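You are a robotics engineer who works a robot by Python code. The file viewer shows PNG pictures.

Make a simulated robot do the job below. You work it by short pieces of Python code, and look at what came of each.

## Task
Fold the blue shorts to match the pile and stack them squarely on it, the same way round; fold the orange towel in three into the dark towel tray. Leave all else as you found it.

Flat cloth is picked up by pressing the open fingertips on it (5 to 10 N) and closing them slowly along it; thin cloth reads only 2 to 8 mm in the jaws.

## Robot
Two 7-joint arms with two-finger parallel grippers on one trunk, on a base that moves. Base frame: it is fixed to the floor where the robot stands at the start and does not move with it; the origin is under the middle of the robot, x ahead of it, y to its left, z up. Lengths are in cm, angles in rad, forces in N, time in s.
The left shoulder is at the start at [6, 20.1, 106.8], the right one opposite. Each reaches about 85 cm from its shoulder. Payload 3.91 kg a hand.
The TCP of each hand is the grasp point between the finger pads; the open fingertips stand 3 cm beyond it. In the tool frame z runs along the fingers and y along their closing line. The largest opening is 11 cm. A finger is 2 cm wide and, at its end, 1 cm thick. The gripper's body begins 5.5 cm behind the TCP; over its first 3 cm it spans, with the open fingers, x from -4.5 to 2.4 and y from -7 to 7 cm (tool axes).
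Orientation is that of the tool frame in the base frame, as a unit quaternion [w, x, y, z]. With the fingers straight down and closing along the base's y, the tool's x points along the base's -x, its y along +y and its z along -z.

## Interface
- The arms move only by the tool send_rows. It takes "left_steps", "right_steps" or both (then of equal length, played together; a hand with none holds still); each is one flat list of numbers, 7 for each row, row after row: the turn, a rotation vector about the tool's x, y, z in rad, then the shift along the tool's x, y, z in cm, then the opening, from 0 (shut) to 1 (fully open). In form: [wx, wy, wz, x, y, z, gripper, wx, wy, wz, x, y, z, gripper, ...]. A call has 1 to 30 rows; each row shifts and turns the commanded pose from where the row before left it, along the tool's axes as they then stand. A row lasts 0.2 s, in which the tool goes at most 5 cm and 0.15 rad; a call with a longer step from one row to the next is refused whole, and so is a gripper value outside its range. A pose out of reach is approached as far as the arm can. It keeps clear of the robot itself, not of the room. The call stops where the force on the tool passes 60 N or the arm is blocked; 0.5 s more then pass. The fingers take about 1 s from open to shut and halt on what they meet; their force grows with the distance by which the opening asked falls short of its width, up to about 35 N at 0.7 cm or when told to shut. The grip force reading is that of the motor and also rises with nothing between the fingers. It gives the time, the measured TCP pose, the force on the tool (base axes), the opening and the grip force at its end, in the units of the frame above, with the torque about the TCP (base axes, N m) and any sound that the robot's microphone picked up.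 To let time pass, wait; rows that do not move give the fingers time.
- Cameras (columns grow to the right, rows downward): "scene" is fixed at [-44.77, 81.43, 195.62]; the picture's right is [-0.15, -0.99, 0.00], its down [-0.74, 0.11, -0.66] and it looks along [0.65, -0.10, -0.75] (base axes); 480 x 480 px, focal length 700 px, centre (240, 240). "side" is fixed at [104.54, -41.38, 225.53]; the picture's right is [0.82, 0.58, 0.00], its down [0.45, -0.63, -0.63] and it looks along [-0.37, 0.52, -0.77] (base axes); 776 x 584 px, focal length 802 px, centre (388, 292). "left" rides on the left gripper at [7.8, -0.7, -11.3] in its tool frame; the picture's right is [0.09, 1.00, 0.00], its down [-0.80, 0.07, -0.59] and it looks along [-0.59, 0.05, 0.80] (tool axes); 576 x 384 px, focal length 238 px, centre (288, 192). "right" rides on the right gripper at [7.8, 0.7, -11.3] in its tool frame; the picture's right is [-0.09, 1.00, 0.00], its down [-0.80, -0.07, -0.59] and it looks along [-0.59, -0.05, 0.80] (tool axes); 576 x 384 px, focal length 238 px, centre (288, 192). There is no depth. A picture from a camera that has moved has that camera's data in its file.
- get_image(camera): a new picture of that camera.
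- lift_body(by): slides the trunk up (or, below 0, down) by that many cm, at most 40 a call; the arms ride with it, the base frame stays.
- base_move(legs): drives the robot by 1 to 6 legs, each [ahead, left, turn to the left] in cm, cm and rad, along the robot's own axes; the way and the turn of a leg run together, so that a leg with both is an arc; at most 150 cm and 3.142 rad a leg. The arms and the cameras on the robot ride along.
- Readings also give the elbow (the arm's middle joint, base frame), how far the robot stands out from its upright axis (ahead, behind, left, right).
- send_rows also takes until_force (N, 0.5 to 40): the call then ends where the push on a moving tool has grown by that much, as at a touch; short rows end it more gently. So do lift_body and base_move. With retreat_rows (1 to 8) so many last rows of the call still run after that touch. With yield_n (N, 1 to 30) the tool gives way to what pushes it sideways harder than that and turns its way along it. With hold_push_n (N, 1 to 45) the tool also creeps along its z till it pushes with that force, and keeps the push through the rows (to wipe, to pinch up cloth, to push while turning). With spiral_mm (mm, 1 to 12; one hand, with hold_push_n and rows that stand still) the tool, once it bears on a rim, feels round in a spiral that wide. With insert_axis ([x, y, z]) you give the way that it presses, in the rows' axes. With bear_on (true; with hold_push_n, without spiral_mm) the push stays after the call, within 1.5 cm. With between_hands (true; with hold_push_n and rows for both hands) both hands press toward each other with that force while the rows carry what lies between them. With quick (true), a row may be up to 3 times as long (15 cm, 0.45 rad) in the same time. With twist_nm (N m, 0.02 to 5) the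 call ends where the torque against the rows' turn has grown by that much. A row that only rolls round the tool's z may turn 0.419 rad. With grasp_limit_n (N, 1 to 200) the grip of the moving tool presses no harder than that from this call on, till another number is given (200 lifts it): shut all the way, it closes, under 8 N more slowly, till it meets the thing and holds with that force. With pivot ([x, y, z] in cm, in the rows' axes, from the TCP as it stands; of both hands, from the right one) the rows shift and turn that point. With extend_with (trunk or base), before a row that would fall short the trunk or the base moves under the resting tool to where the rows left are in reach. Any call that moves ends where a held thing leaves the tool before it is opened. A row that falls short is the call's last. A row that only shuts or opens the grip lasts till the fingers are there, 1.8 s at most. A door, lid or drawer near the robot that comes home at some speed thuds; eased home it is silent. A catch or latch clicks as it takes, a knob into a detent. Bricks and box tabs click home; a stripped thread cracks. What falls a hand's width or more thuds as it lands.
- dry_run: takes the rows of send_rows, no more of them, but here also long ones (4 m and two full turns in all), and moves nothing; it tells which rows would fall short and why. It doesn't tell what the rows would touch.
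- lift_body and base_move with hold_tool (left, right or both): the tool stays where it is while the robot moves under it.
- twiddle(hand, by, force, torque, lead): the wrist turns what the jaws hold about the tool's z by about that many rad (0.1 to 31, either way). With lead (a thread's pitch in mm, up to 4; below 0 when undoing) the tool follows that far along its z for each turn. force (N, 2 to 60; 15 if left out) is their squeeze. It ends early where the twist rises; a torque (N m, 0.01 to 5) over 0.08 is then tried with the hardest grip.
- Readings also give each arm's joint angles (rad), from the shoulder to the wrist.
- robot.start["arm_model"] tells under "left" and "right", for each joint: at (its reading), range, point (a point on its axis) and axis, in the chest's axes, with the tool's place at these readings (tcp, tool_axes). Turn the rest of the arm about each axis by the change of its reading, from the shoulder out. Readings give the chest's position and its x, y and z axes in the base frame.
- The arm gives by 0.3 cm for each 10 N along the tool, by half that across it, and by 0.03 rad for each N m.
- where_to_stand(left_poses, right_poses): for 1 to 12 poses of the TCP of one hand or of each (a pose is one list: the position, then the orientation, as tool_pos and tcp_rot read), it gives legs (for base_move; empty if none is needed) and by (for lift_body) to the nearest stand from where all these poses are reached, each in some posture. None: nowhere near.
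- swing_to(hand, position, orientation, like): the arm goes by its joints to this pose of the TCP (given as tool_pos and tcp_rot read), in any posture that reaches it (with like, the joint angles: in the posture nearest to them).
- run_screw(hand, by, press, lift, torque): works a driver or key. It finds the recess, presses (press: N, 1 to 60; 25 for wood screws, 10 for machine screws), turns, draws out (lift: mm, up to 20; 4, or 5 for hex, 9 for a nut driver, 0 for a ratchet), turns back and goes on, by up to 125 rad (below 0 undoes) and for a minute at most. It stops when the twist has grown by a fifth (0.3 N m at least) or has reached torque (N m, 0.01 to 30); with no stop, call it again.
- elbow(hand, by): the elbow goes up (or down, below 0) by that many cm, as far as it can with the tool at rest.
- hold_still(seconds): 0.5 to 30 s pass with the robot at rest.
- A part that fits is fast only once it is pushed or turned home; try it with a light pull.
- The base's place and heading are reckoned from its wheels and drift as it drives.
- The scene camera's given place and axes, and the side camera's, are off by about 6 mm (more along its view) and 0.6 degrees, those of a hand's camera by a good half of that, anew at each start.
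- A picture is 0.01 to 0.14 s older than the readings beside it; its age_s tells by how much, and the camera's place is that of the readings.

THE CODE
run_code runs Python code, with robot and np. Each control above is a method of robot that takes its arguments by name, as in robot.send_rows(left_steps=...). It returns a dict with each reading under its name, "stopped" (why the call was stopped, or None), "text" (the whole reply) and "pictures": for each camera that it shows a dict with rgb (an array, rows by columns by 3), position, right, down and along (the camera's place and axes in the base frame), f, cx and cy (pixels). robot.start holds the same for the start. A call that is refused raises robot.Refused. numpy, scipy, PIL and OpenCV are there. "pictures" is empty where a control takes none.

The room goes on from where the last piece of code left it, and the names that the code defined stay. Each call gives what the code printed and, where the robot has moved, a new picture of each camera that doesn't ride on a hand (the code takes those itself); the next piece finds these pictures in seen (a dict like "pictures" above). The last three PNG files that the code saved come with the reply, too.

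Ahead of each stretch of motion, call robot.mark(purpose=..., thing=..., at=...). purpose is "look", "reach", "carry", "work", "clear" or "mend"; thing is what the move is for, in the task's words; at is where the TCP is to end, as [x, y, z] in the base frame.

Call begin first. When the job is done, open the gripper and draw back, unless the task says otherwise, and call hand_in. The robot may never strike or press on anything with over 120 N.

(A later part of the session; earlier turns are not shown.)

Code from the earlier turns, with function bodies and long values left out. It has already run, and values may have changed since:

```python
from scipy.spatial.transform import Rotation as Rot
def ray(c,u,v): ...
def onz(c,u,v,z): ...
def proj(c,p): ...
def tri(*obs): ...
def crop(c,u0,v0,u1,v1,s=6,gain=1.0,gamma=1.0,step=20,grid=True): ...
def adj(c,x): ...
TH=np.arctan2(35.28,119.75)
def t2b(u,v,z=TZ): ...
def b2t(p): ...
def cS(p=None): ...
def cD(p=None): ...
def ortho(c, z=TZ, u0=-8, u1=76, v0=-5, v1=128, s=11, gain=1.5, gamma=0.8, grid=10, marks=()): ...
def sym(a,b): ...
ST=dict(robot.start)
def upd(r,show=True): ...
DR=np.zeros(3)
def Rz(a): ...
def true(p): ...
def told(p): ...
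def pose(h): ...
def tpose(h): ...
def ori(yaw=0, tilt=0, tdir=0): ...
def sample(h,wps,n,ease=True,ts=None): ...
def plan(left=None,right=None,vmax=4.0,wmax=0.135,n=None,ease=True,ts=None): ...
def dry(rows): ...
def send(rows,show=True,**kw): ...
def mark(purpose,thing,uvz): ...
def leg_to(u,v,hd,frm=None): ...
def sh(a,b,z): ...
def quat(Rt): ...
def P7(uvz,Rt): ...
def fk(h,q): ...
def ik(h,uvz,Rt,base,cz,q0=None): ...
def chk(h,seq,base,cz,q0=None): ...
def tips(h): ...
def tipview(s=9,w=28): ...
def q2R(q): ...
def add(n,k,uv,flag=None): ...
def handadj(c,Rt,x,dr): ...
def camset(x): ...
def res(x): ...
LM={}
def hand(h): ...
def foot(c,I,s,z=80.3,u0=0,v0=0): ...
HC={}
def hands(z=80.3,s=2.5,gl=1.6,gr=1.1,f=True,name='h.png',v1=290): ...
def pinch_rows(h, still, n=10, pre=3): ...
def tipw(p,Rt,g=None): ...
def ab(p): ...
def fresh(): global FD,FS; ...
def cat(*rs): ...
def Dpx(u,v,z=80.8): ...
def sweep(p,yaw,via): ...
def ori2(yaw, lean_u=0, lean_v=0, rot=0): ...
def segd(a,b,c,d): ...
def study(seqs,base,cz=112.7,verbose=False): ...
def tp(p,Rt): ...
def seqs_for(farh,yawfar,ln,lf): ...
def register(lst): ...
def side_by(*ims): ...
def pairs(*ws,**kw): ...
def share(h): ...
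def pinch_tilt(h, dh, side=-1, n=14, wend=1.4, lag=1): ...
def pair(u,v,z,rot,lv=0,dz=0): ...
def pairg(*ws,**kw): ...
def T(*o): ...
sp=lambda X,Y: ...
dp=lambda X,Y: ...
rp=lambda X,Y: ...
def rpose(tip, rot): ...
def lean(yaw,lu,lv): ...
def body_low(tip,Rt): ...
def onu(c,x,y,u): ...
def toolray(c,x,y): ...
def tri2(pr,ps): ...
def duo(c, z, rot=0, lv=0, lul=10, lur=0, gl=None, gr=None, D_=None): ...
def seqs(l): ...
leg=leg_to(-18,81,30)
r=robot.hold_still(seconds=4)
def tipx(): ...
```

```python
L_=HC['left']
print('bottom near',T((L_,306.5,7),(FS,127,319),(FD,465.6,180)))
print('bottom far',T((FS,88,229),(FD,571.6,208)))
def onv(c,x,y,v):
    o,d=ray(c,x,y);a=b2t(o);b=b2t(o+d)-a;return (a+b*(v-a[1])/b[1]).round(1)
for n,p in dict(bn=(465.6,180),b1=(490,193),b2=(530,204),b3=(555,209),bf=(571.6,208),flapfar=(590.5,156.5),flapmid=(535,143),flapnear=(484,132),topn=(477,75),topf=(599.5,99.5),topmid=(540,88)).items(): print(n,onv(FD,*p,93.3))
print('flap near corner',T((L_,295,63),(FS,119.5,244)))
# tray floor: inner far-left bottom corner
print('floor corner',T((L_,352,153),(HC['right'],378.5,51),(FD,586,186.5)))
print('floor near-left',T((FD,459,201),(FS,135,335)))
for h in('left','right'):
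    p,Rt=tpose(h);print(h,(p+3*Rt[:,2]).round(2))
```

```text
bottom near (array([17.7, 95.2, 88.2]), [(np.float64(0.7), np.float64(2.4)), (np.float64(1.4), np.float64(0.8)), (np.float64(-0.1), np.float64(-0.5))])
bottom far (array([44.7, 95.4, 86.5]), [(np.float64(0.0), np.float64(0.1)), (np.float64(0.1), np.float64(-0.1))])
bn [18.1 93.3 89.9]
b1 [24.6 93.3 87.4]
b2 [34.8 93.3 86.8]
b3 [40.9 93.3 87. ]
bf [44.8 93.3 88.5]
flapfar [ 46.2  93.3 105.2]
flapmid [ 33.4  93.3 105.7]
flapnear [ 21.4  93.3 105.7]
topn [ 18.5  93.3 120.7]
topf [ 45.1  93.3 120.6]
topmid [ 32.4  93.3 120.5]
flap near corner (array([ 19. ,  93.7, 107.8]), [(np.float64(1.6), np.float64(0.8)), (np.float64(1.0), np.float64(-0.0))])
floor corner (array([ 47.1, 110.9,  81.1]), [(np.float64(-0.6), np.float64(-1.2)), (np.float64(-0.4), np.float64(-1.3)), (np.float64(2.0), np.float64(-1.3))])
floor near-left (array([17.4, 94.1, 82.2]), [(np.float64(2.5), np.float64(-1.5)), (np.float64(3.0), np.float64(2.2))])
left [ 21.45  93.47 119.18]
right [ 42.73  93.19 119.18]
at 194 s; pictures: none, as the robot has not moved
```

```python
D=21.45
def W(v,z,lv=0,u=32.35,rot=0,gl=None,gr=None): return duo((u,v),z,rot,lv,10,8,gl,gr)
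A=[W(92.7,113.2),W(95.2,110),W(101.5,104),W(107.3,98)]
Bk=[W(107.6,94.5,3),W(102,88.5,14),W(95.2,83.2,25)]
dry(plan(left=[w[0] for w in A+Bk],right=[w[1] for w in A+Bk],n=30))
rows=plan(left=[w[0] for w in A],right=[w[1] for w in A],n=22,ts=[0.3,0.47,0.73,1])
mark('work','orange towel',A[-1][1][0])
r=send(rows);fresh();hands(f=False)
side_by(crop(FD,435,60,635,255,s=5,gain=1.5),crop(FS,0,140,190,390,s=4,gain=1.8)).save('a.png')
print(ST['left_elbow'],b2t(true(ST['left_elbow'])))
```

```text
30 rows; every row is in reach
stopped: stopped in row 20 (left hand): the arm was blocked (forearm on something outside); the commanded pose is now the measured one t 200.0
left uvz [ 21.25 103.63 103.77] F [0.0, 1.2, -1.4] w 0.47 gf 20.9 q [-0.065, 0.75, 0.656, 1.742, -0.908, 1.005, 0.606]
right uvz [ 42.79 104.76 103.53] F [-0.4, 1.4, 0.5] w 0.5 gf 20.1 q [-0.298, 1.016, -0.094, 0.929, -0.384, 1.204, 0.89]
base [-18.4  81.3] 30.0 chest z 112.77 {}
[2.2, 108.1, 136.5] [ -6.56464992 119.32185173 136.5       ]
at 200 s; hardest press of base, trunk or arm so far: 91 N; pictures: scene, side, h.png, a.png
```

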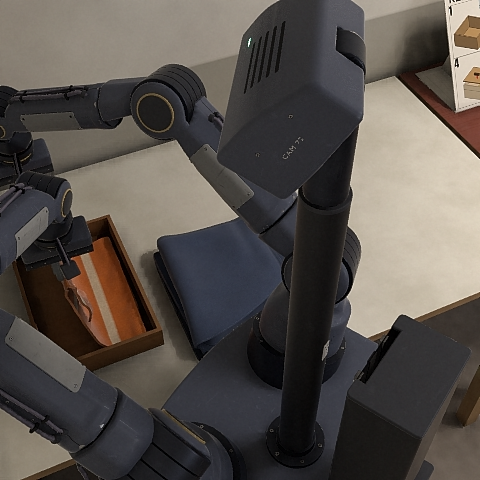

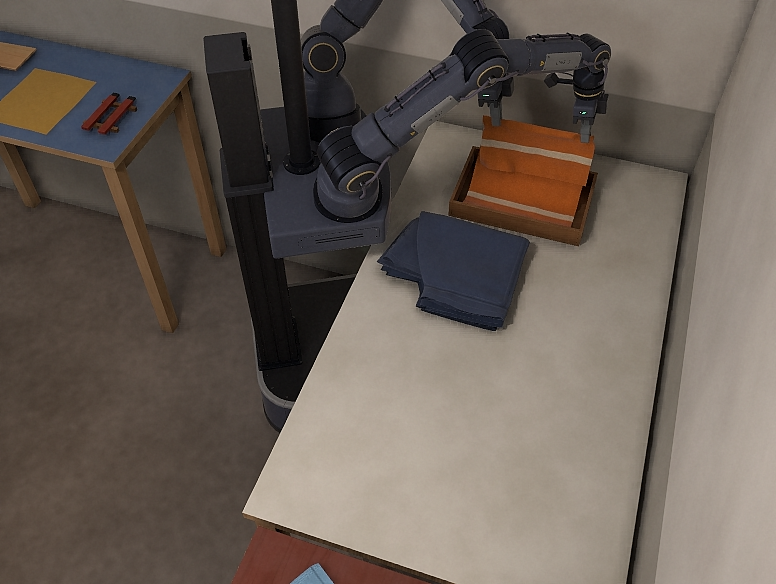

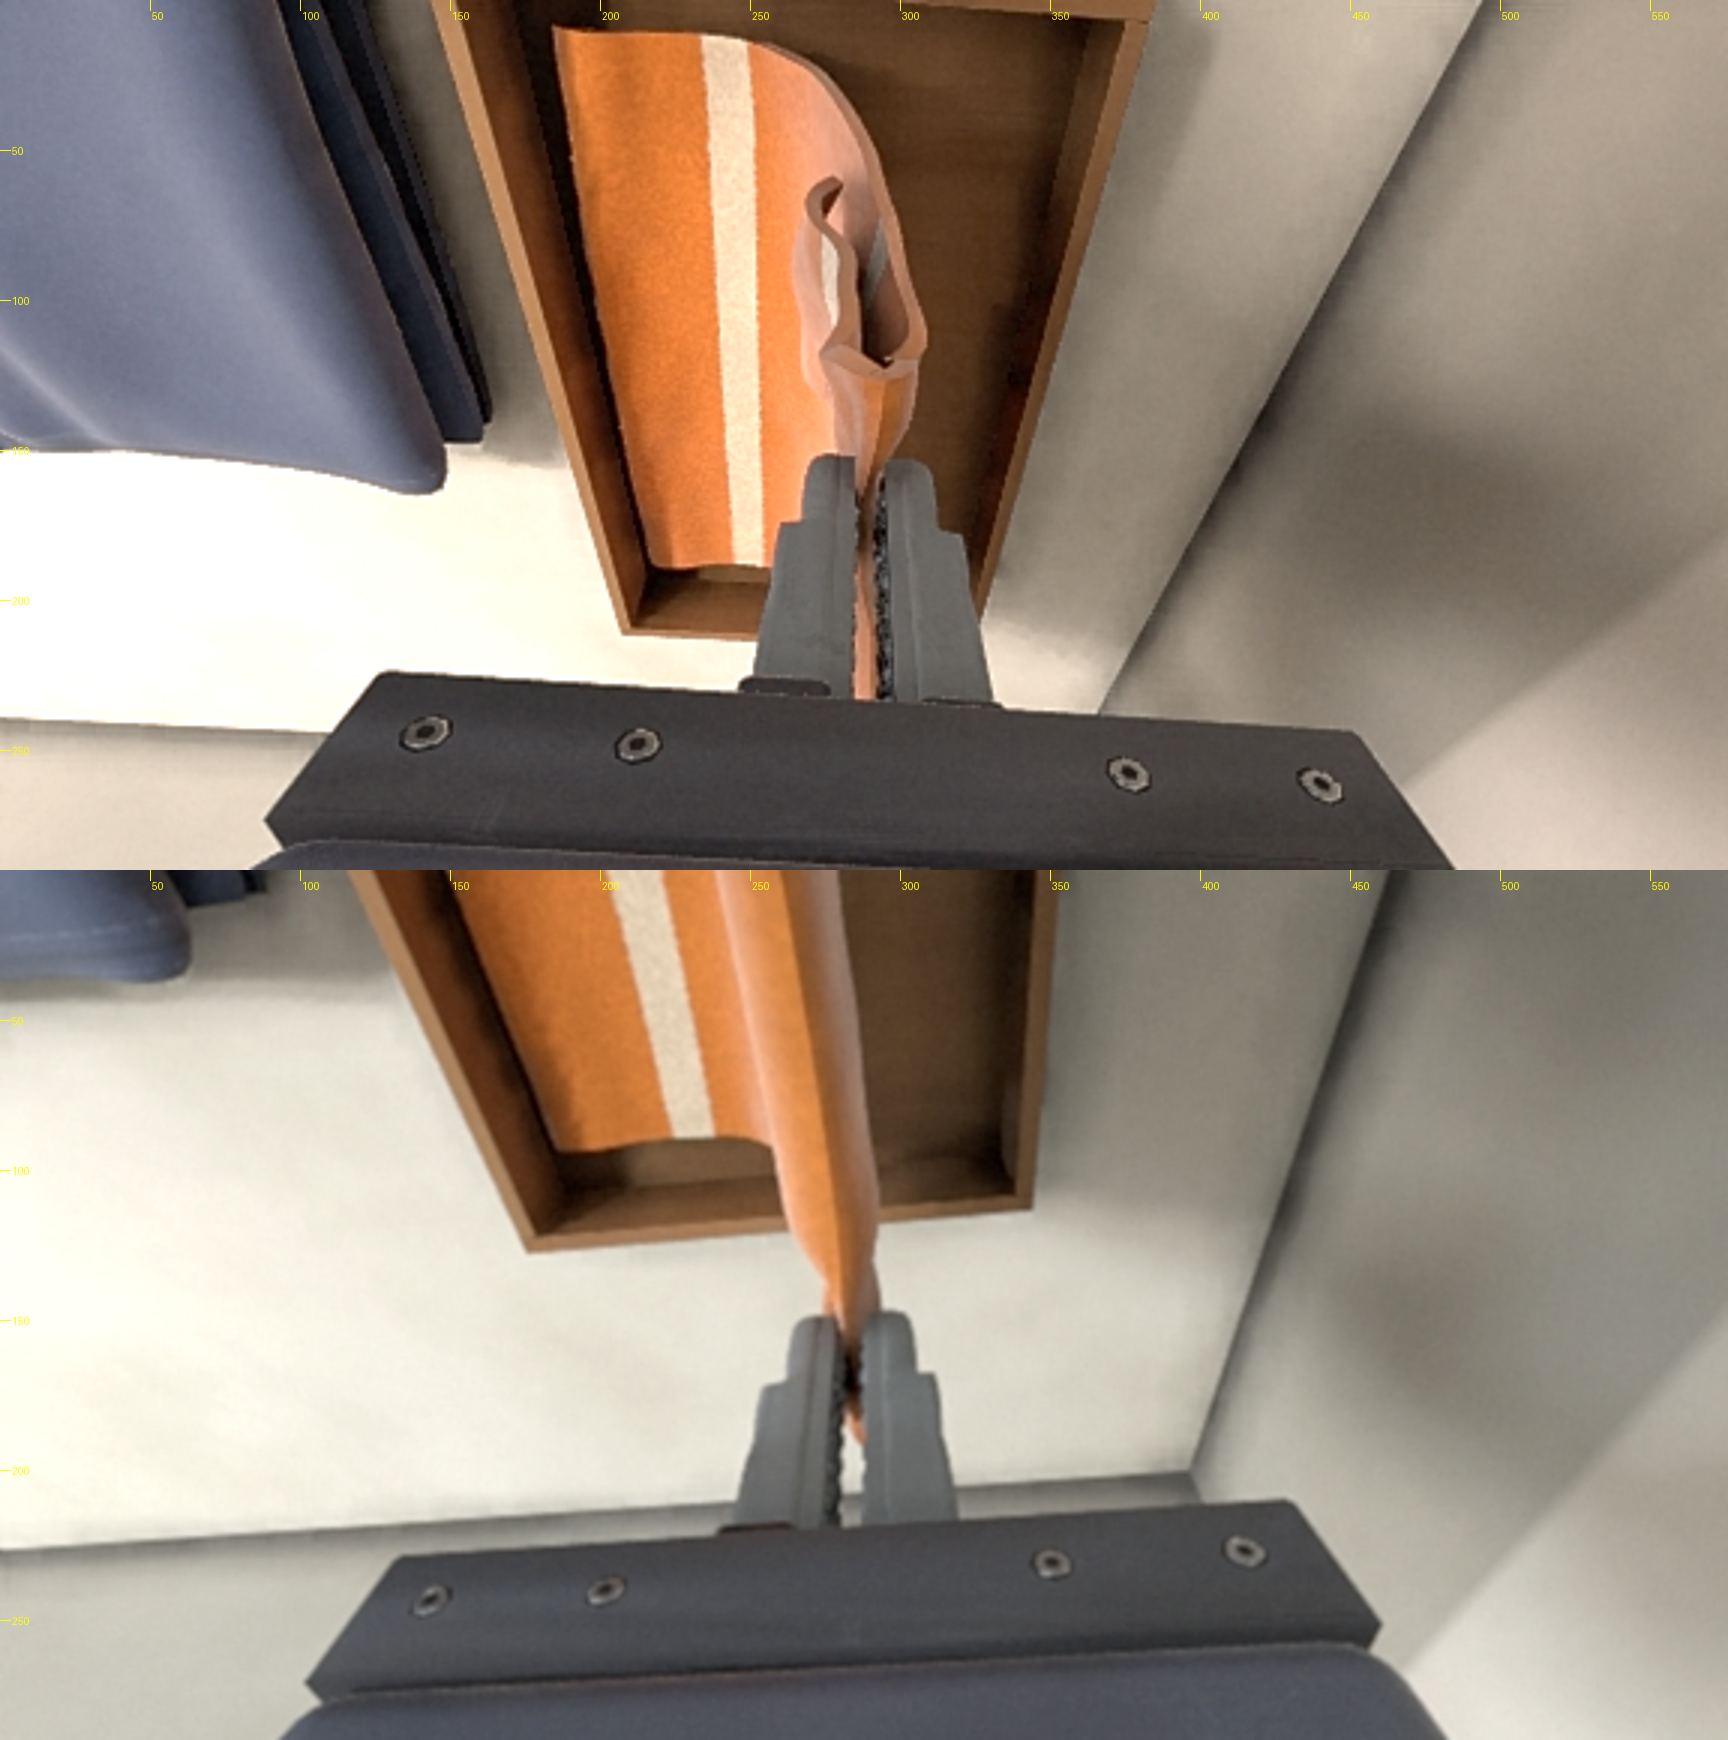

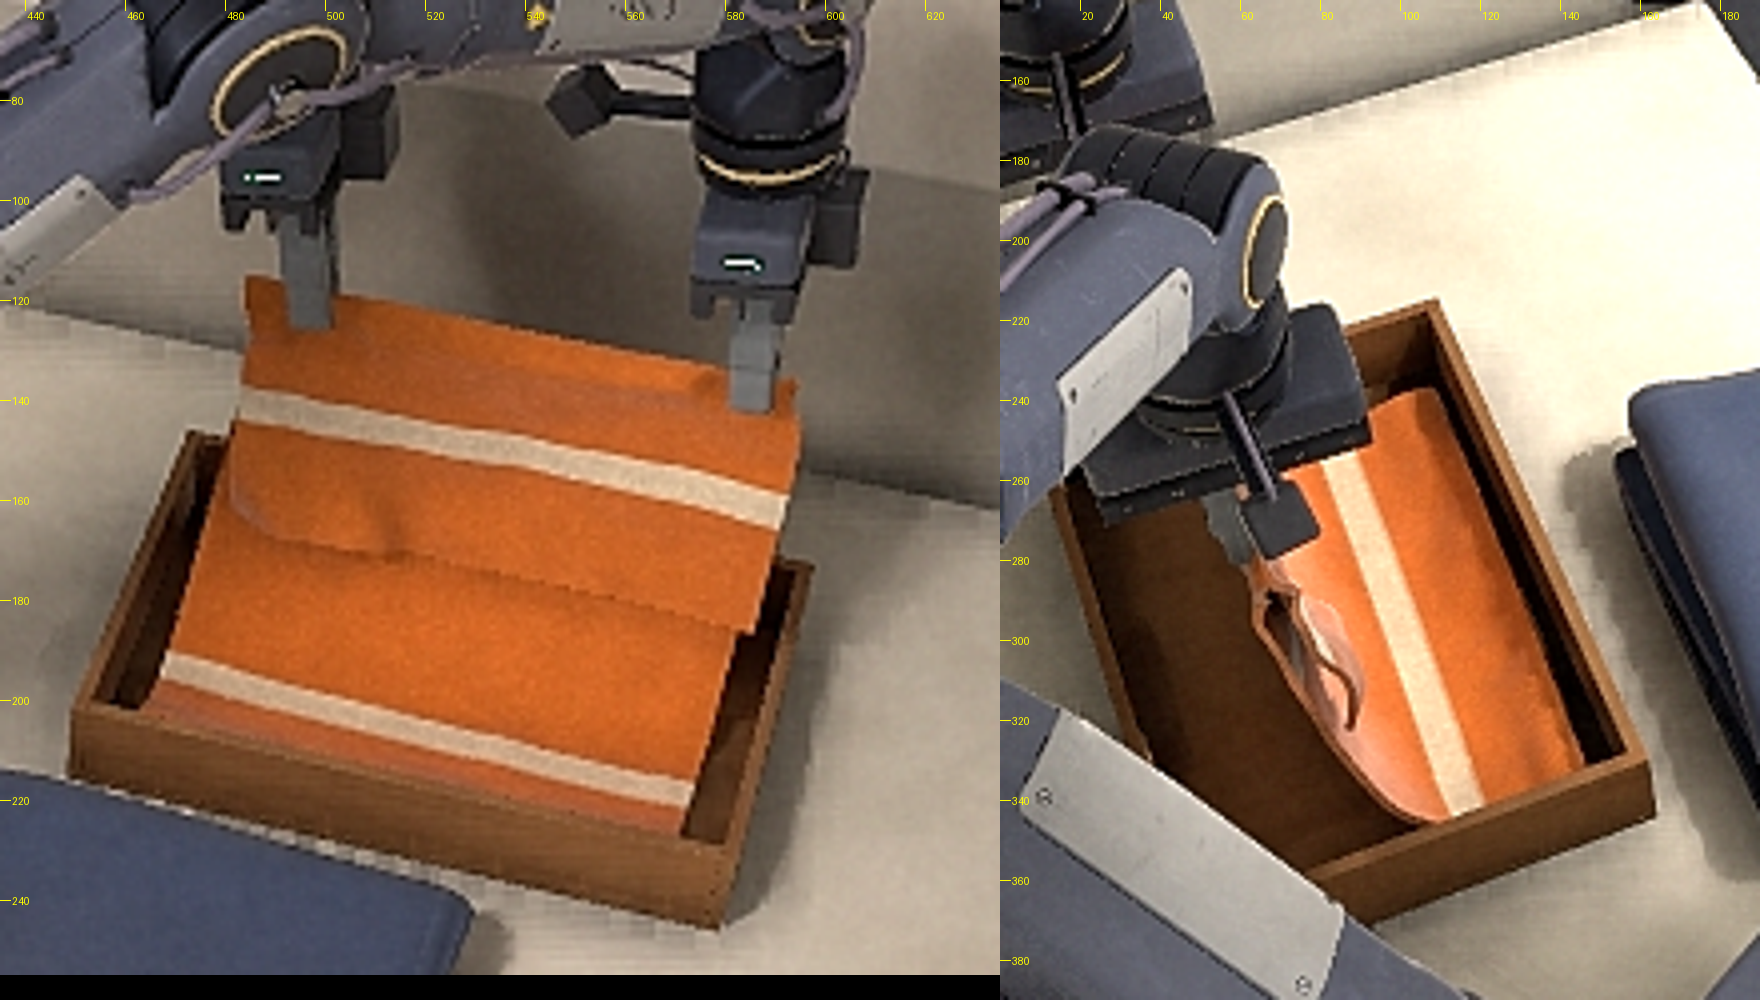

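```python
x=ST['robot x, y, heading'];bp=b2t(true([x[0],x[1],0]));bh=np.degrees(x[2]+DR[2]-TH);cz=ST['chest position'][2]
def joints(h):
    t,_,J=fk(h,np.array(ST[h+'_joint angles']));Rb=Rz(np.radians(bh));return [Rb@j+[bp[0],bp[1],cz] for j in(J[1],J[3],J[5],t)]
for h in('left','right'): print(h,[j.round(1) for j in joints(h)],b2t(true(ST[h+'_elbow'])).round(1))
S,E,Wr,_=joints('left');n=(Wr-S)/np.linalg.norm(Wr-S);C=S+n*((E-S)@n);r_=E-C;print('radius',np.linalg.norm(r_))
JR=joints('right')
for a in range(0,70,10):
    e=C+Rot.from_rotvec(n*np.radians(a)).apply(r_);print(a,e.round(1),round(min(segd(e,Wr,JR[1],JR[2]),segd(e,Wr,JR[0],JR[1])),1))
print(r['text'])
L_,R_=HC['left'],HC['right']
print('end near',b2t(onz(L_,184.5,9,81.5)).round(1),'end far',T((L_,217,188),(R_,185.5,93.5)))
print('stripe far',T((L_,249,188),(R_,231,89)),'near',b2t(onz(L_,241,12.5,81.4)).round(1))
print('tray fr',T((L_,207.3,211.3),(R_,175.5,127.3)),'fl',b2t(onz(R_,344,113.3,84.8)).round(1),'nl',b2t(onz(L_,383,7,84.9)).round(1))
```

```text
left [array([-23.3, 101.6, 112.8]), array([ -7. , 119.2, 136.6]), array([ 17. , 103.6, 124.1]), array([ 20.7, 103.6, 103.9])] [ -6.6 119.3 136.5]
right [array([ -3.2,  66.7, 112.8]), array([ 19.6,  82. , 132.4]), array([ 39.4, 104.6, 124. ]), array([ 42.3, 104.7, 103.7])] [ 20.   82.  132.4]
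radius 24.79225645513647
0 [ -7.  119.2 136.6] 16.7
10 [ -7.5 115.7 139.1] 16.7
20 [ -7.9 111.9 141. ] 16.7
30 [ -8.  107.7 142.3] 16.7
40 [ -7.9 103.4 142.8] 16.7
50 [ -7.7  99.1 142.7] 16.7
60 [ -7.2  94.9 141.8] 16.7
time: 200.0
left_tool_pos: [33.38, 101.21, 103.77]
left_tcp_rot: [0.09, -0.133, 0.987, 0.013]
left_contact_force: [0.0, 1.2, -1.4]
left_ft_torque: [-0.14, -0.06, -0.07]
left_grip_width: 0.47
left_finger_force: 20.9
left_joint angles: [-0.065, 0.75, 0.656, 1.742, -0.908, 1.005, 0.606]
left_elbow: [2.2, 108.1, 136.5]
right_tool_pos: [53.66, 108.57, 103.53]
right_tcp_rot: [0.07, -0.147, 0.987, 0.01]
right_contact_force: [-0.4, 1.4, 0.5]
right_ft_torque: [-0.19, -0.02, -0.11]
right_grip_width: 0.5
right_finger_force: 20.1
right_joint angles: [-0.298, 1.016, -0.094, 0.929, -0.384, 1.204, 0.89]
right_elbow: [38.5, 80.2, 132.4]
left joints allow a turn about the tool's z of: [3.84, -3.84]
right joints allow a turn about the tool's z of: [2.443, -4.014]
the left forearm leant on something, up to 93 N
trunk travel left (down, up): [-57.2, 1.8]
robot x, y, heading: [1.95, 68.28, 0.819]
stands out: [69.0, 29.0, 34.0, 29.0]
chest position: [2.42, 68.37, 112.77]
chest axes: [[0.6833, 0.7301, -0.0016], [-0.7301, 0.6833, 0.0006], [0.0015, 0.0008, 1.0]]
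hardest press of base, trunk or arm so far: 91 N
stops so far: 1
stopped in row 20 (left hand): the arm was blocked (forearm on something outside); the commanded pose is now the measured one
end near [17.5 91.9 81.5] end far (array([45.5, 90.9, 81.2]), [(np.float64(0.3), np.float64(-0.1)), (np.float64(-0.4), np.float64(0.1))])
stripe far (array([45.7, 97. , 80.6]), [(np.float64(0.5), np.float64(-0.1)), (np.float64(-0.7), np.float64(0.2))]) near [17.5 97.9 81.4]
tray fr (array([48.6, 89.3, 84.6]), [(np.float64(0.4), np.float64(-0.1)), (np.float64(-0.5), np.float64(0.2))]) fl [ 48.6 112.   84.8] nl [ 15.6 112.   84.9]
at 200 s; hardest press of base, trunk or arm so far: 91 N; pictures: none, as the robot has not moved
```

```python
mark('mend','orange towel',tpose('left')[0])
r=robot.elbow(hand='left',by=5.4);upd(r);print(b2t(true(ST['left_elbow'])).round(1))
fresh();L_=HC['left']=hand('left');R_=HC['right']=hand('right')
side_by(crop(L_,150,0,280,70,s=8,gain=1.6,step=10),crop(R_,150,50,260,130,s=8,gain=1.3,step=10)).save('a.png')
side_by(crop(FD,440,180,600,250,s=7,gain=1.7),crop(FS,80,210,170,350,s=7,gain=1.9)).save('b.png')
crop(L_,190,150,280,220,s=10,gain=1.6,step=10).save('c.png')
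```

```text
stopped: None t 201.9
left uvz [ 21.25 103.53 103.79] F [0.1, 0.1, -0.3] w 0.47 gf 21.4 q [-0.513, 0.644, 0.031, 1.745, -0.454, 0.798, 0.288]
right uvz [ 42.78 104.68 103.5 ] F [-0.4, 0.6, -0.5] w 0.5 gf 20.1 q [-0.298, 1.009, -0.094, 0.941, -0.384, 1.197, 0.89]
base [-18.4  81.3] 30.0 chest z 112.79 {}
[ -7.6 110.3 141.6]
at 202 s; hardest press of base, trunk or arm so far: 91 N; pictures: scene, side, a.png, b.png, c.png
```

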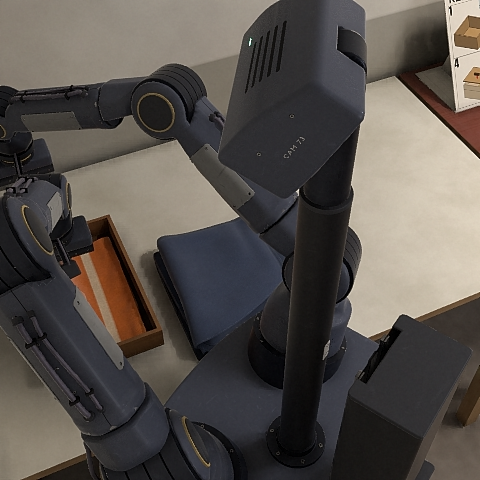

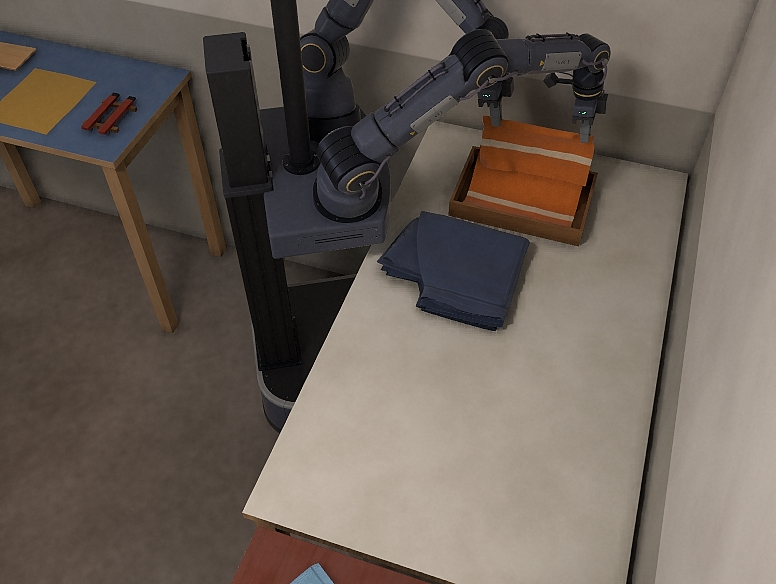

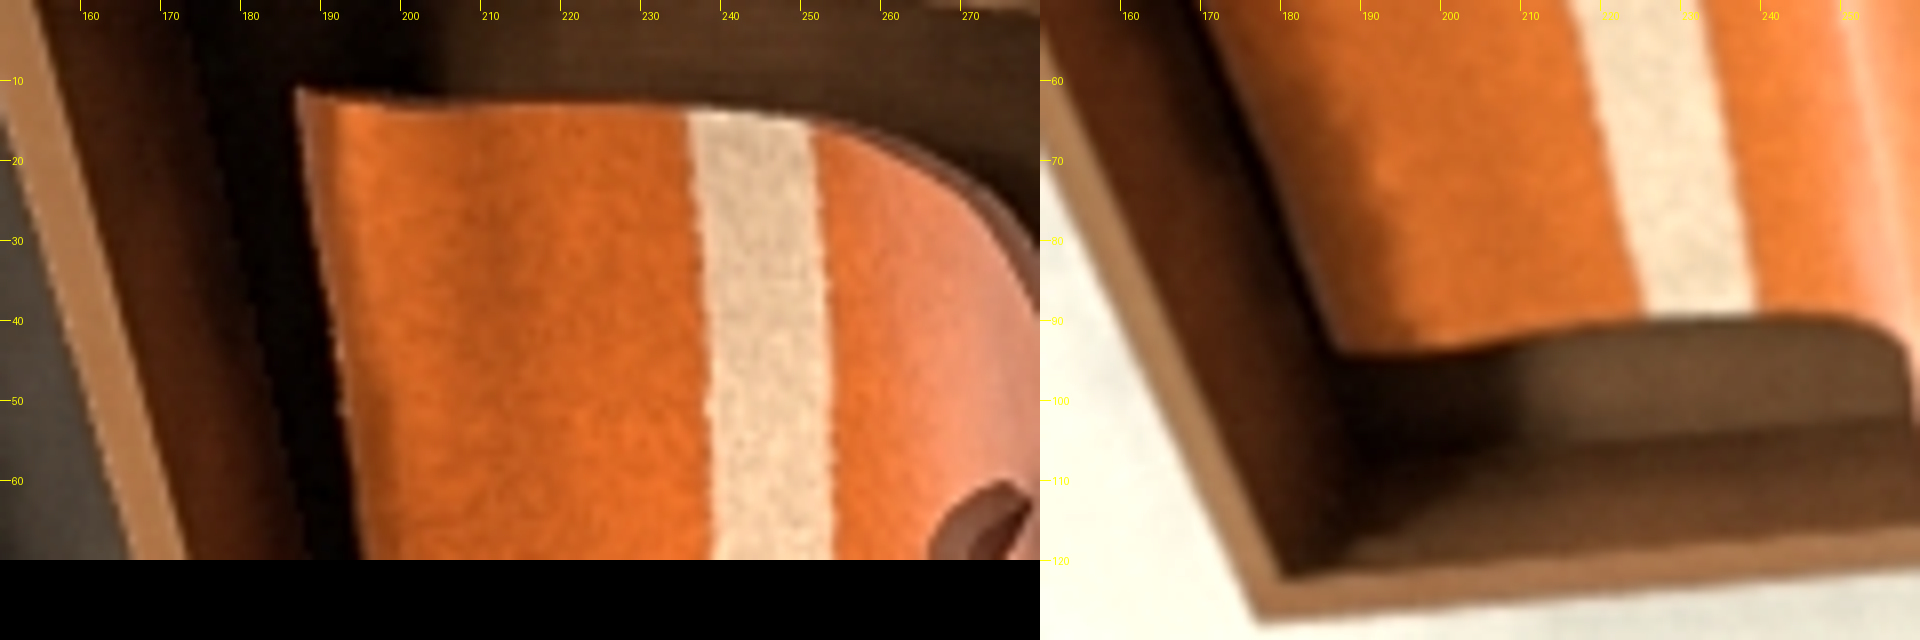

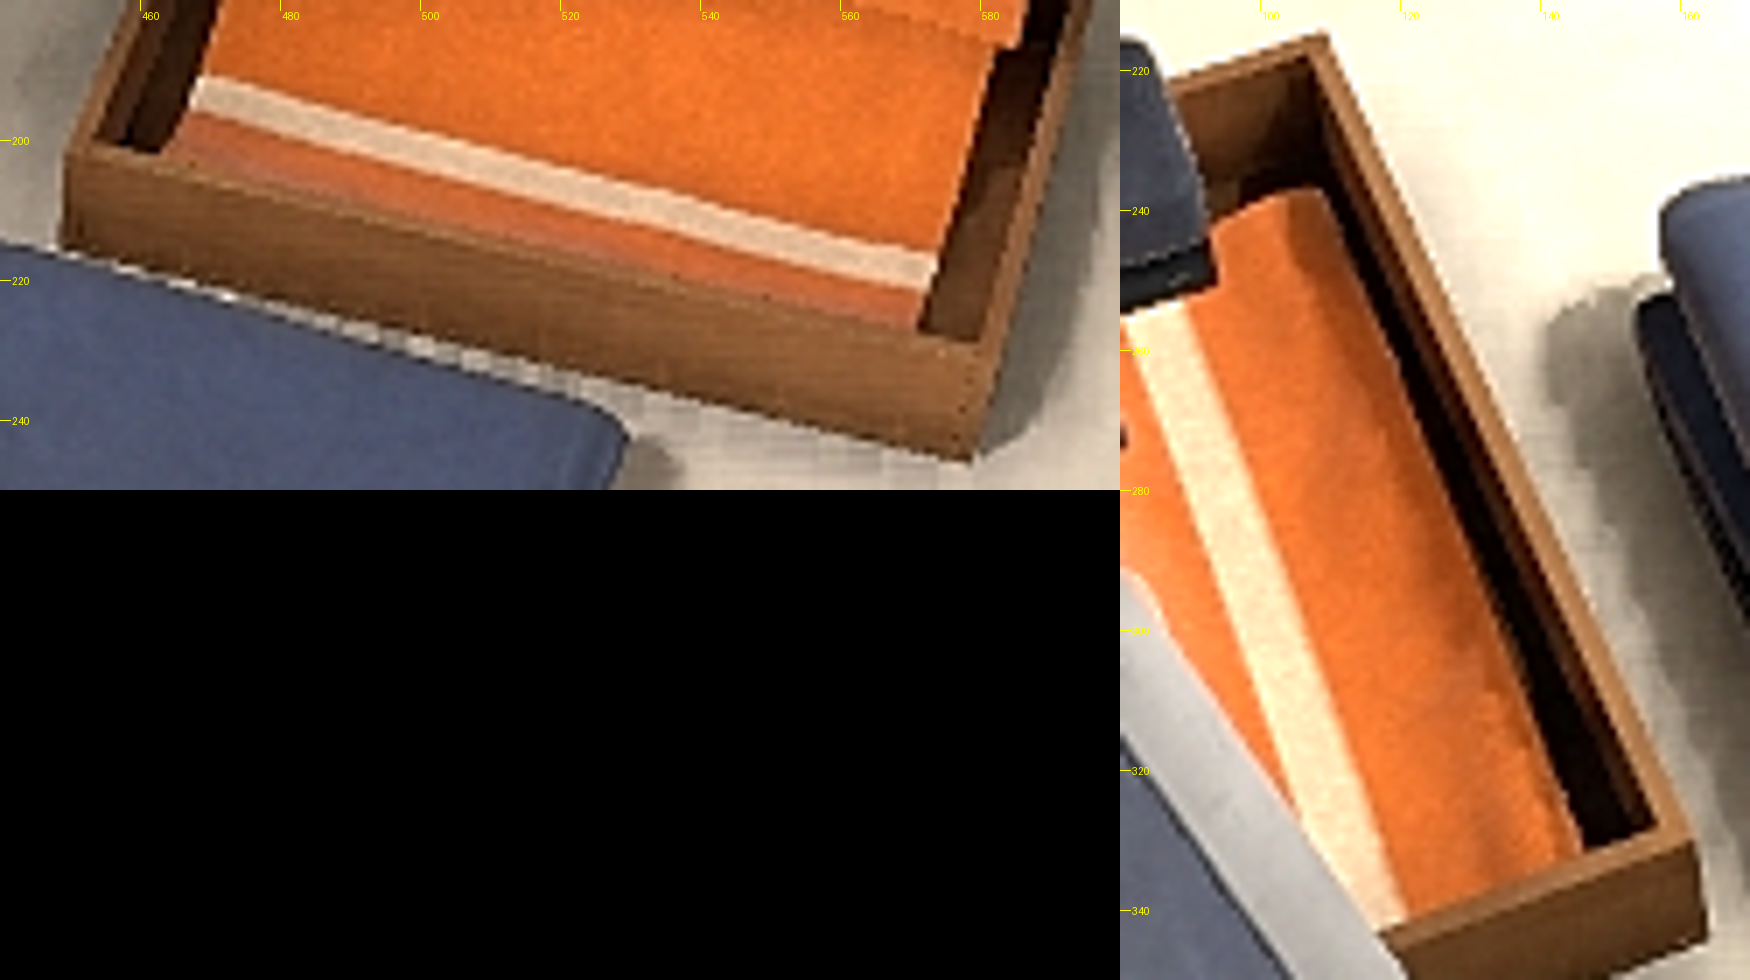

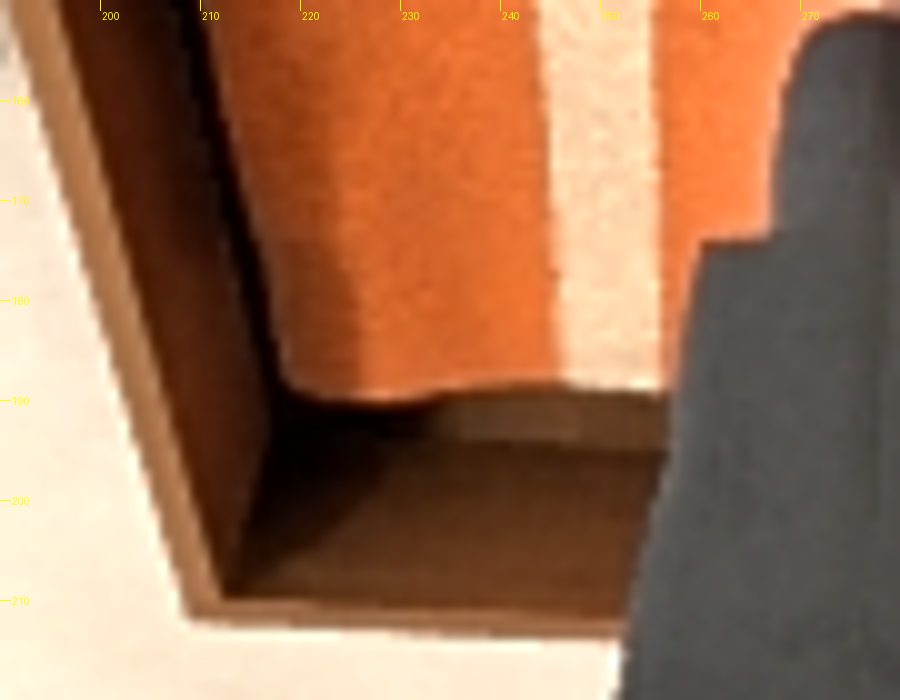

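```python
A=[W(102.6,108)]
rows=plan(left=[w[0] for w in A],right=[w[1] for w in A],n=7)
mark('mend','orange towel',A[-1][1][0])
r=send(rows);print(b2t(true(ST['left_elbow'])).round(1));fresh();hands(f=False)
side_by(crop(FD,435,60,635,255,s=5,gain=1.5),crop(FS,0,140,190,390,s=4,gain=1.8)).save('a.png')
```

```text
stopped: None t 204.1
left uvz [ 21.04 102.56 110.97] F [0.4, 0.2, -0.1] w 0.47 gf 21.3 q [-0.562, 0.546, 0.065, 1.649, -0.4, 1.005, 0.293]
right uvz [ 42.65 102.62 111.03] F [-0.4, 0.9, -0.6] w 0.5 gf 19.7 q [-0.319, 0.895, -0.094, 0.902, -0.372, 1.344, 0.843]
base [-18.4  81.3] 30.0 chest z 112.78 {}
[-10.7 110.  143.2]
at 204 s; hardest press of base, trunk or arm so far: 91 N; pictures: scene, side, h.png, a.png
```

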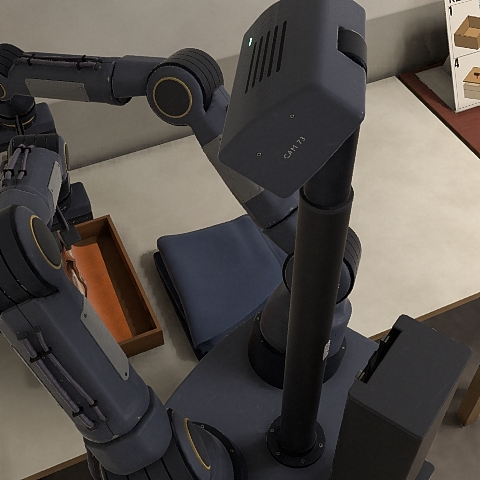

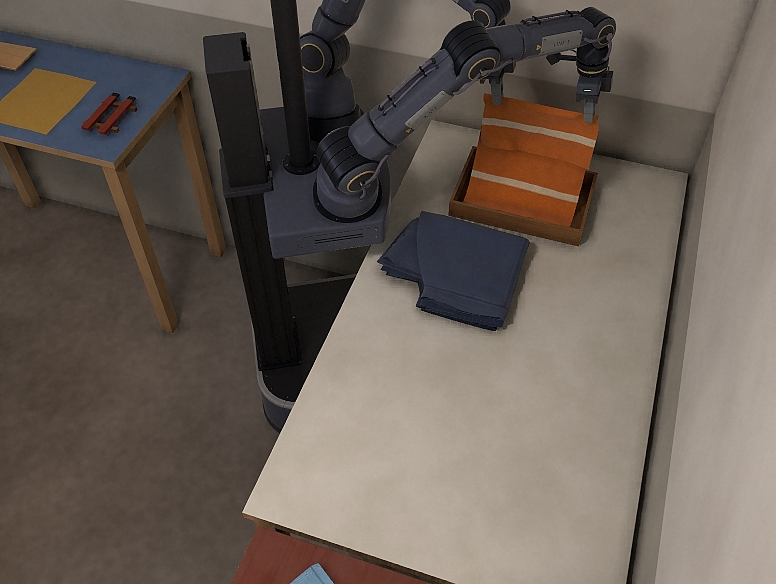

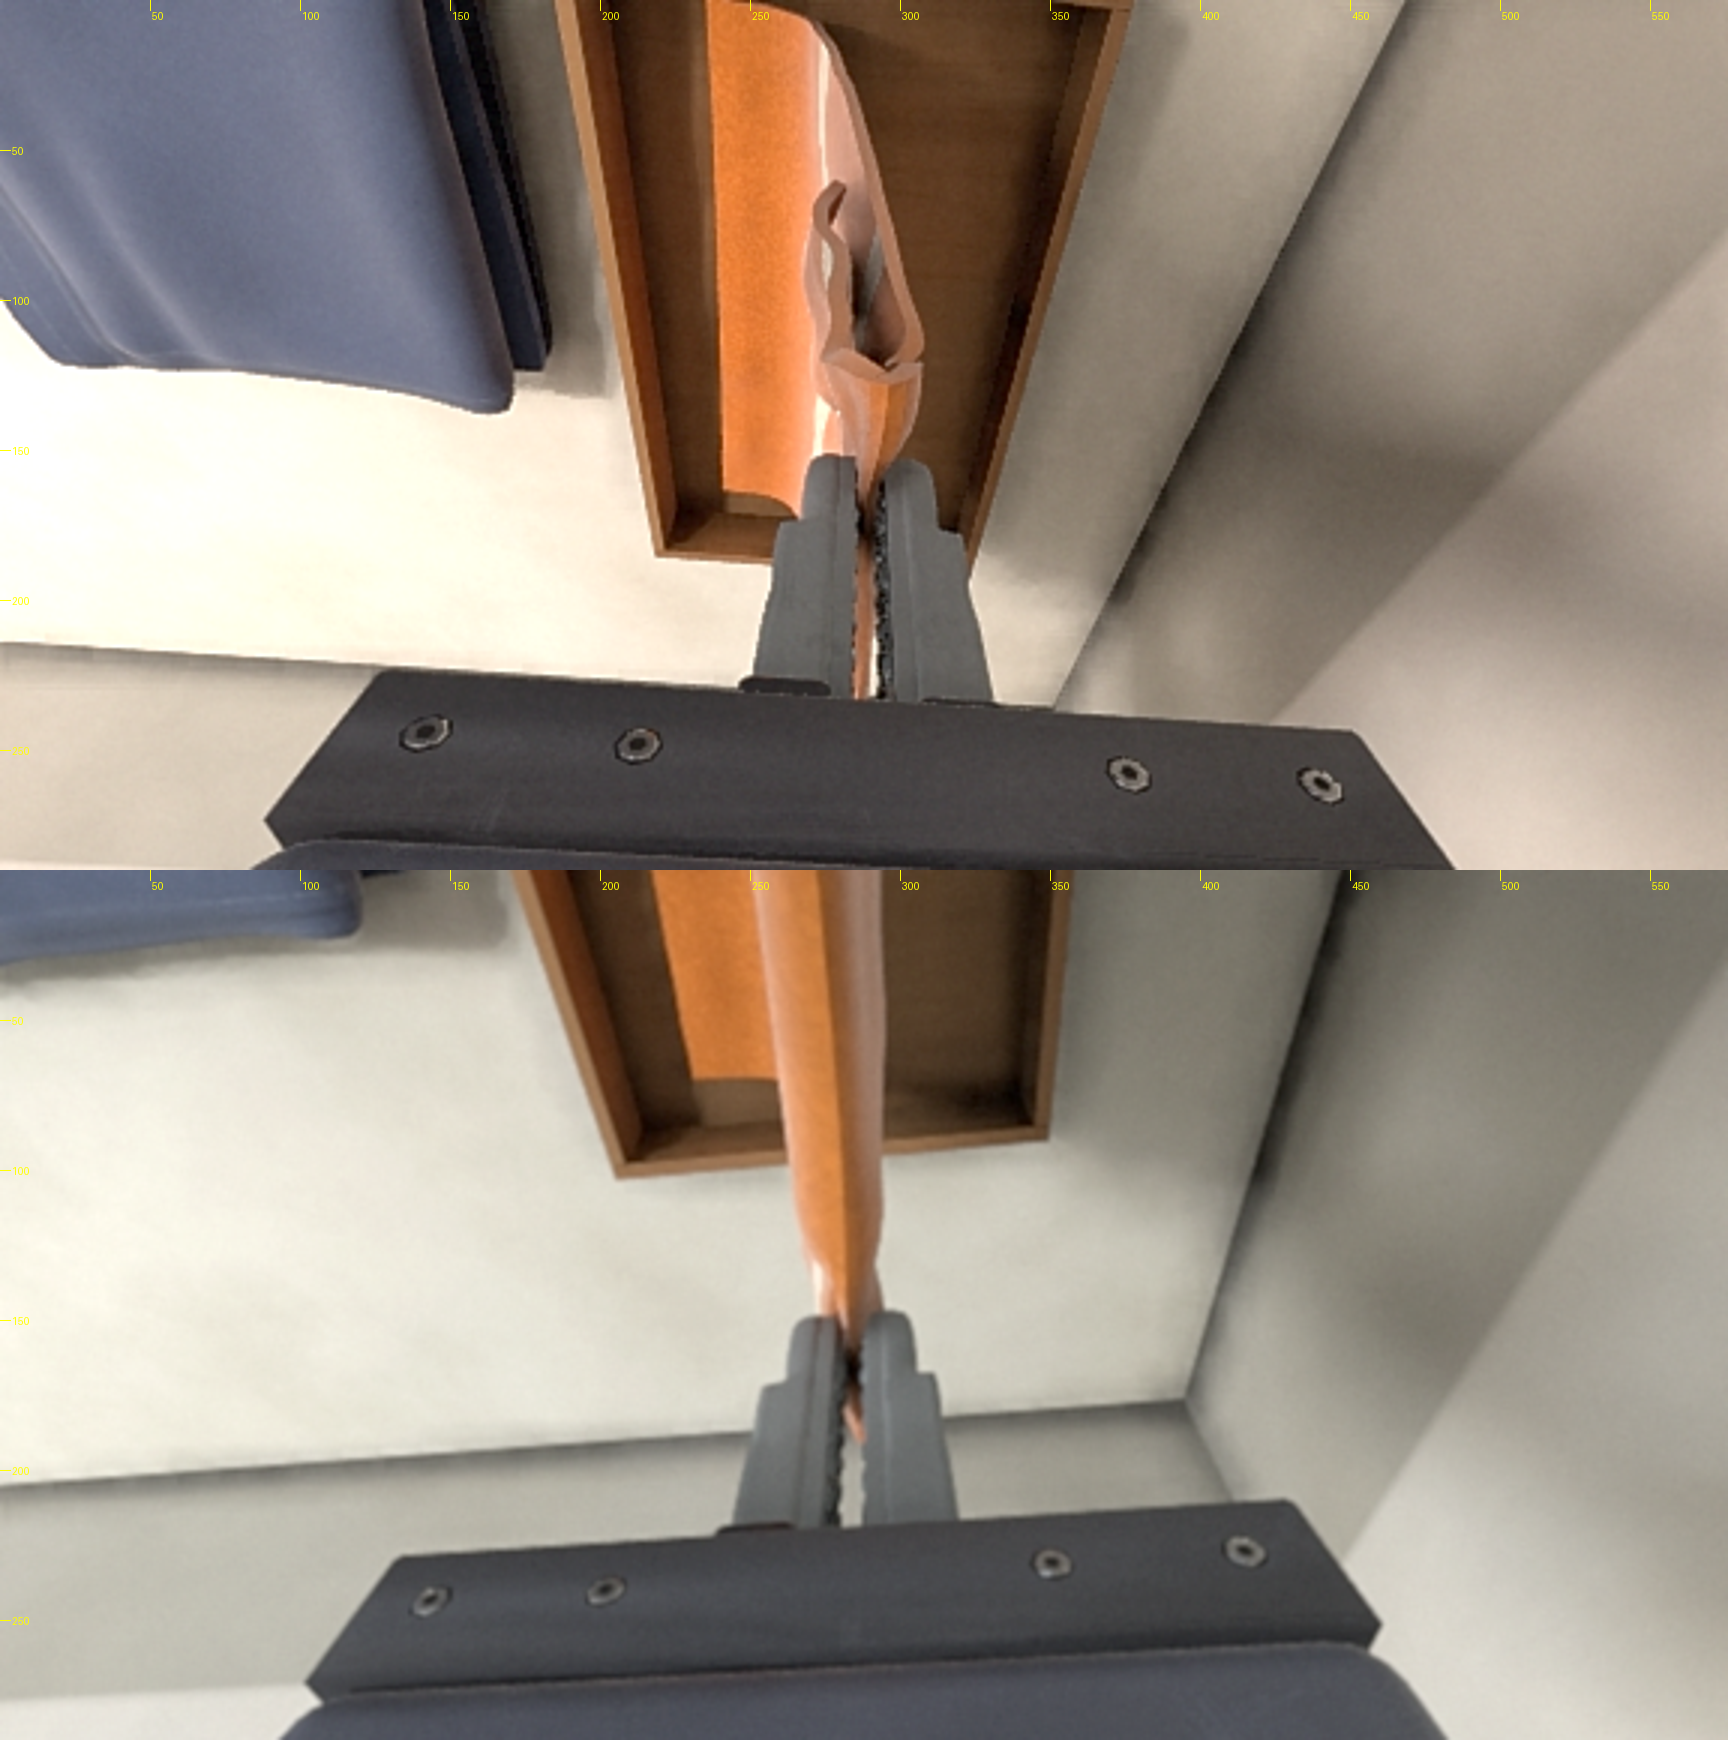

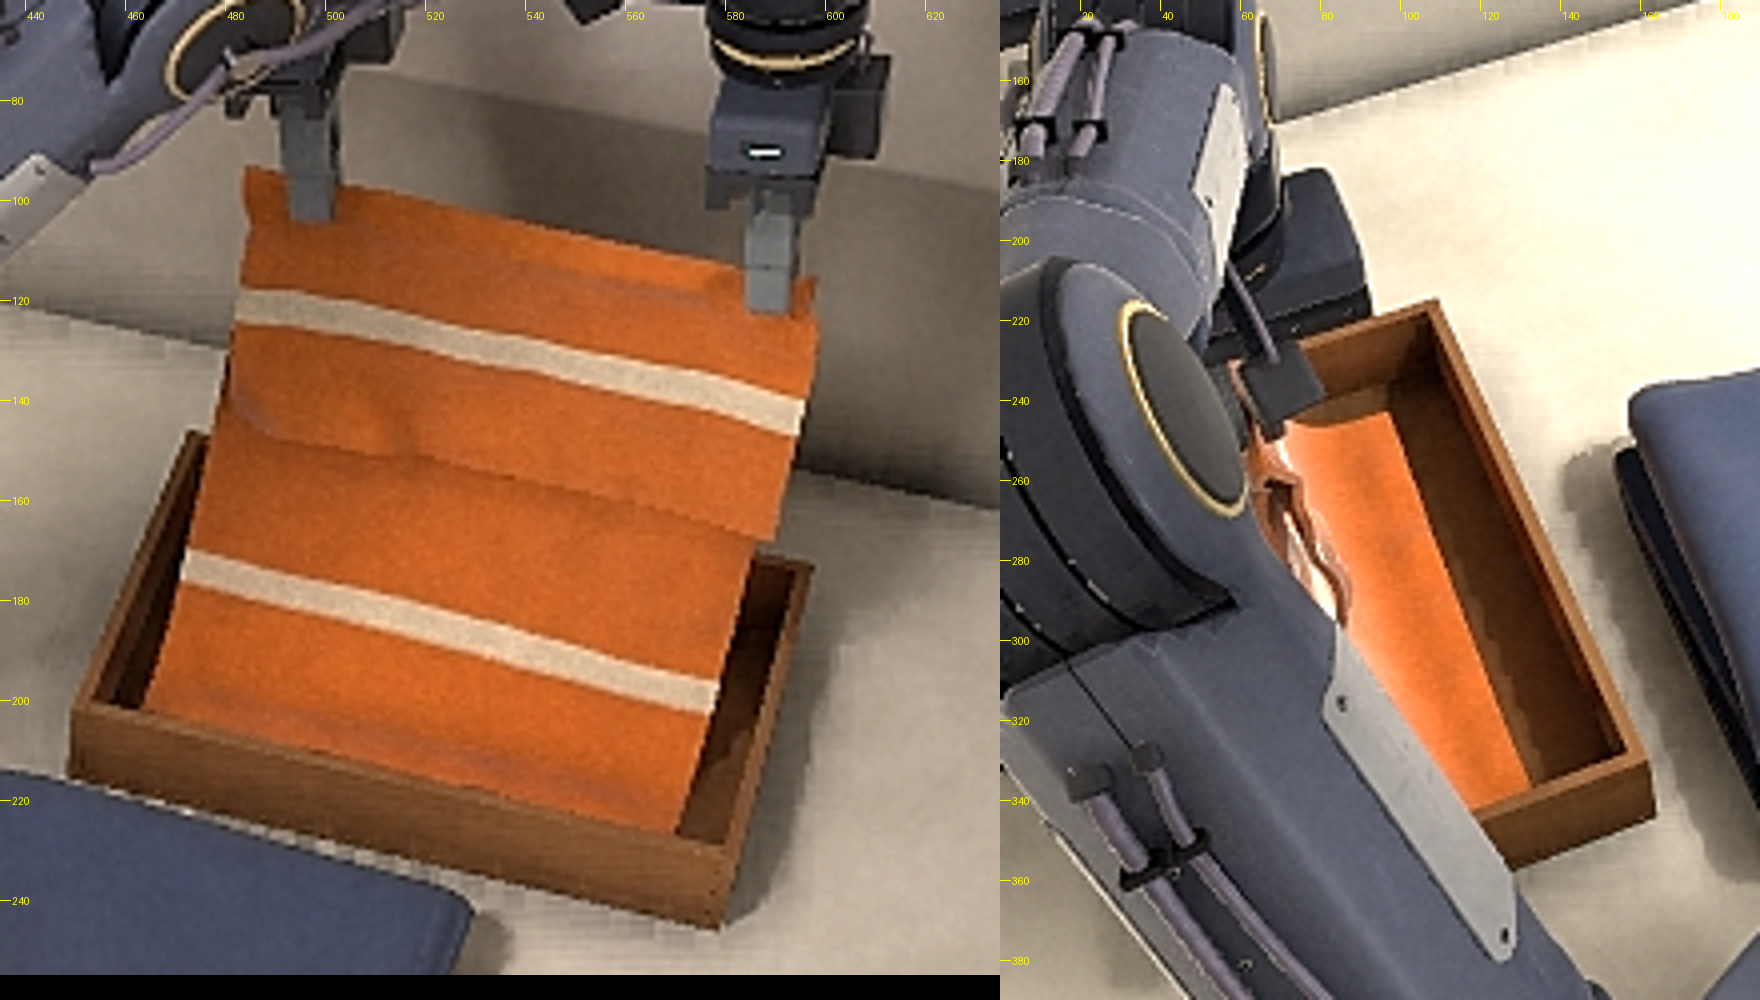

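```python
L_,R_=HC['left'],HC['right']
print('end far',T((L_,240.7,163.7),(R_,230.7,70),(FS,97.5,242.7)))
for uv in[(235.5,1),(238.5,70),(240.7,163.7)]: print(b2t(onz(L_,*uv,80.8)).round(1))
print('scene near',b2t(onz(FS,132.5,336,80.8)).round(1))
print('tray fr',T((L_,218.3,185.3),(R_,205.3,102.7),(FS,109.3,214.7)),'inner floor fr',T((L_,225.5,169.5),(R_,213,84.5)))
print('flap far end',T((FD,589.5,168),(L_,272,133)))
print('stripe far',T((FD,578.3,199),(L_,272,147)), 'near',T((FD,471.5,173),(L_,272.5,12)))
```

```text
end far (array([45.2, 93.9, 81.1]), [(np.float64(0.7), np.float64(-0.0)), (np.float64(0.0), np.float64(-0.2)), (np.float64(0.6), np.float64(-0.4))])
[17.5 94.7 80.8]
[26.2 94.5 80.8]
[45.4 93.7 80.8]
scene near [19.  94.9 80.8]
tray fr (array([48.3, 89.7, 85.1]), [(np.float64(1.0), np.float64(0.3)), (np.float64(-0.3), np.float64(-0.2)), (np.float64(0.7), np.float64(-0.1))]) inner floor fr (array([47.1, 90.4, 81.2]), [(np.float64(0.3), np.float64(-0.1)), (np.float64(-0.4), np.float64(0.1))])
flap far end (array([ 40.8, 103.3,  87.2]), [(np.float64(-26.9), np.float64(13.4)), (np.float64(14.1), np.float64(37.8))])
stripe far (array([ 43.4, 101.7,  81.2]), [(np.float64(-10.7), np.float64(6.2)), (np.float64(6.1), np.float64(13.5))]) near (array([ 17.7, 100. ,  86.2]), [(np.float64(-1.5), np.float64(0.1)), (np.float64(0.9), np.float64(4.0))])
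at 204 s; hardest press of base, trunk or arm so far: 91 N; pictures: none, as the robot has not moved
```

```python
def elb(): return b2t(true(ST['left_elbow'])).round(1)
A=[W(106.2,104.3),W(108.8,100.8),W(109.4,97.8),W(109.0,95.4)]
rows=plan(left=[w[0] for w in A],right=[w[1] for w in A],n=12);dry(rows)
mark('work','orange towel',A[-1][1][0])
r=send({h:v[:6] for h,v in rows.items()},show=False);print(r['stopped'],elb())
if not r['stopped'] and elb()[1]<114.5:
    r=send({h:v[6:] for h,v in rows.items()});print(elb())
fresh();hands(f=False)
side_by(crop(FD,435,90,635,255,s=5,gain=1.5),crop(FS,0,190,190,390,s=4,gain=1.8)).save('a.png')
```

```text
12 rows; every row is in reach
None [ -9.  112.  141.8]
stopped: None t 208.7
left uvz [ 21.09 109.04  98.4 ] F [-0.2, 0.4, -0.1] w 0.47 gf 21.6 q [-0.393, 0.719, -0.024, 1.761, -0.475, 0.67, 0.206]
right uvz [ 42.65 108.9   98.35] F [-0.4, 0.9, -0.3] w 0.5 gf 19.6 q [-0.316, 1.185, -0.106, 0.794, -0.368, 1.18, 0.922]
base [-18.4  81.3] 30.0 chest z 112.79 {}
[ -5.5 112.5 139.6]
at 209 s; hardest press of base, trunk or arm so far: 91 N; pictures: scene, side, h.png, a.png
```

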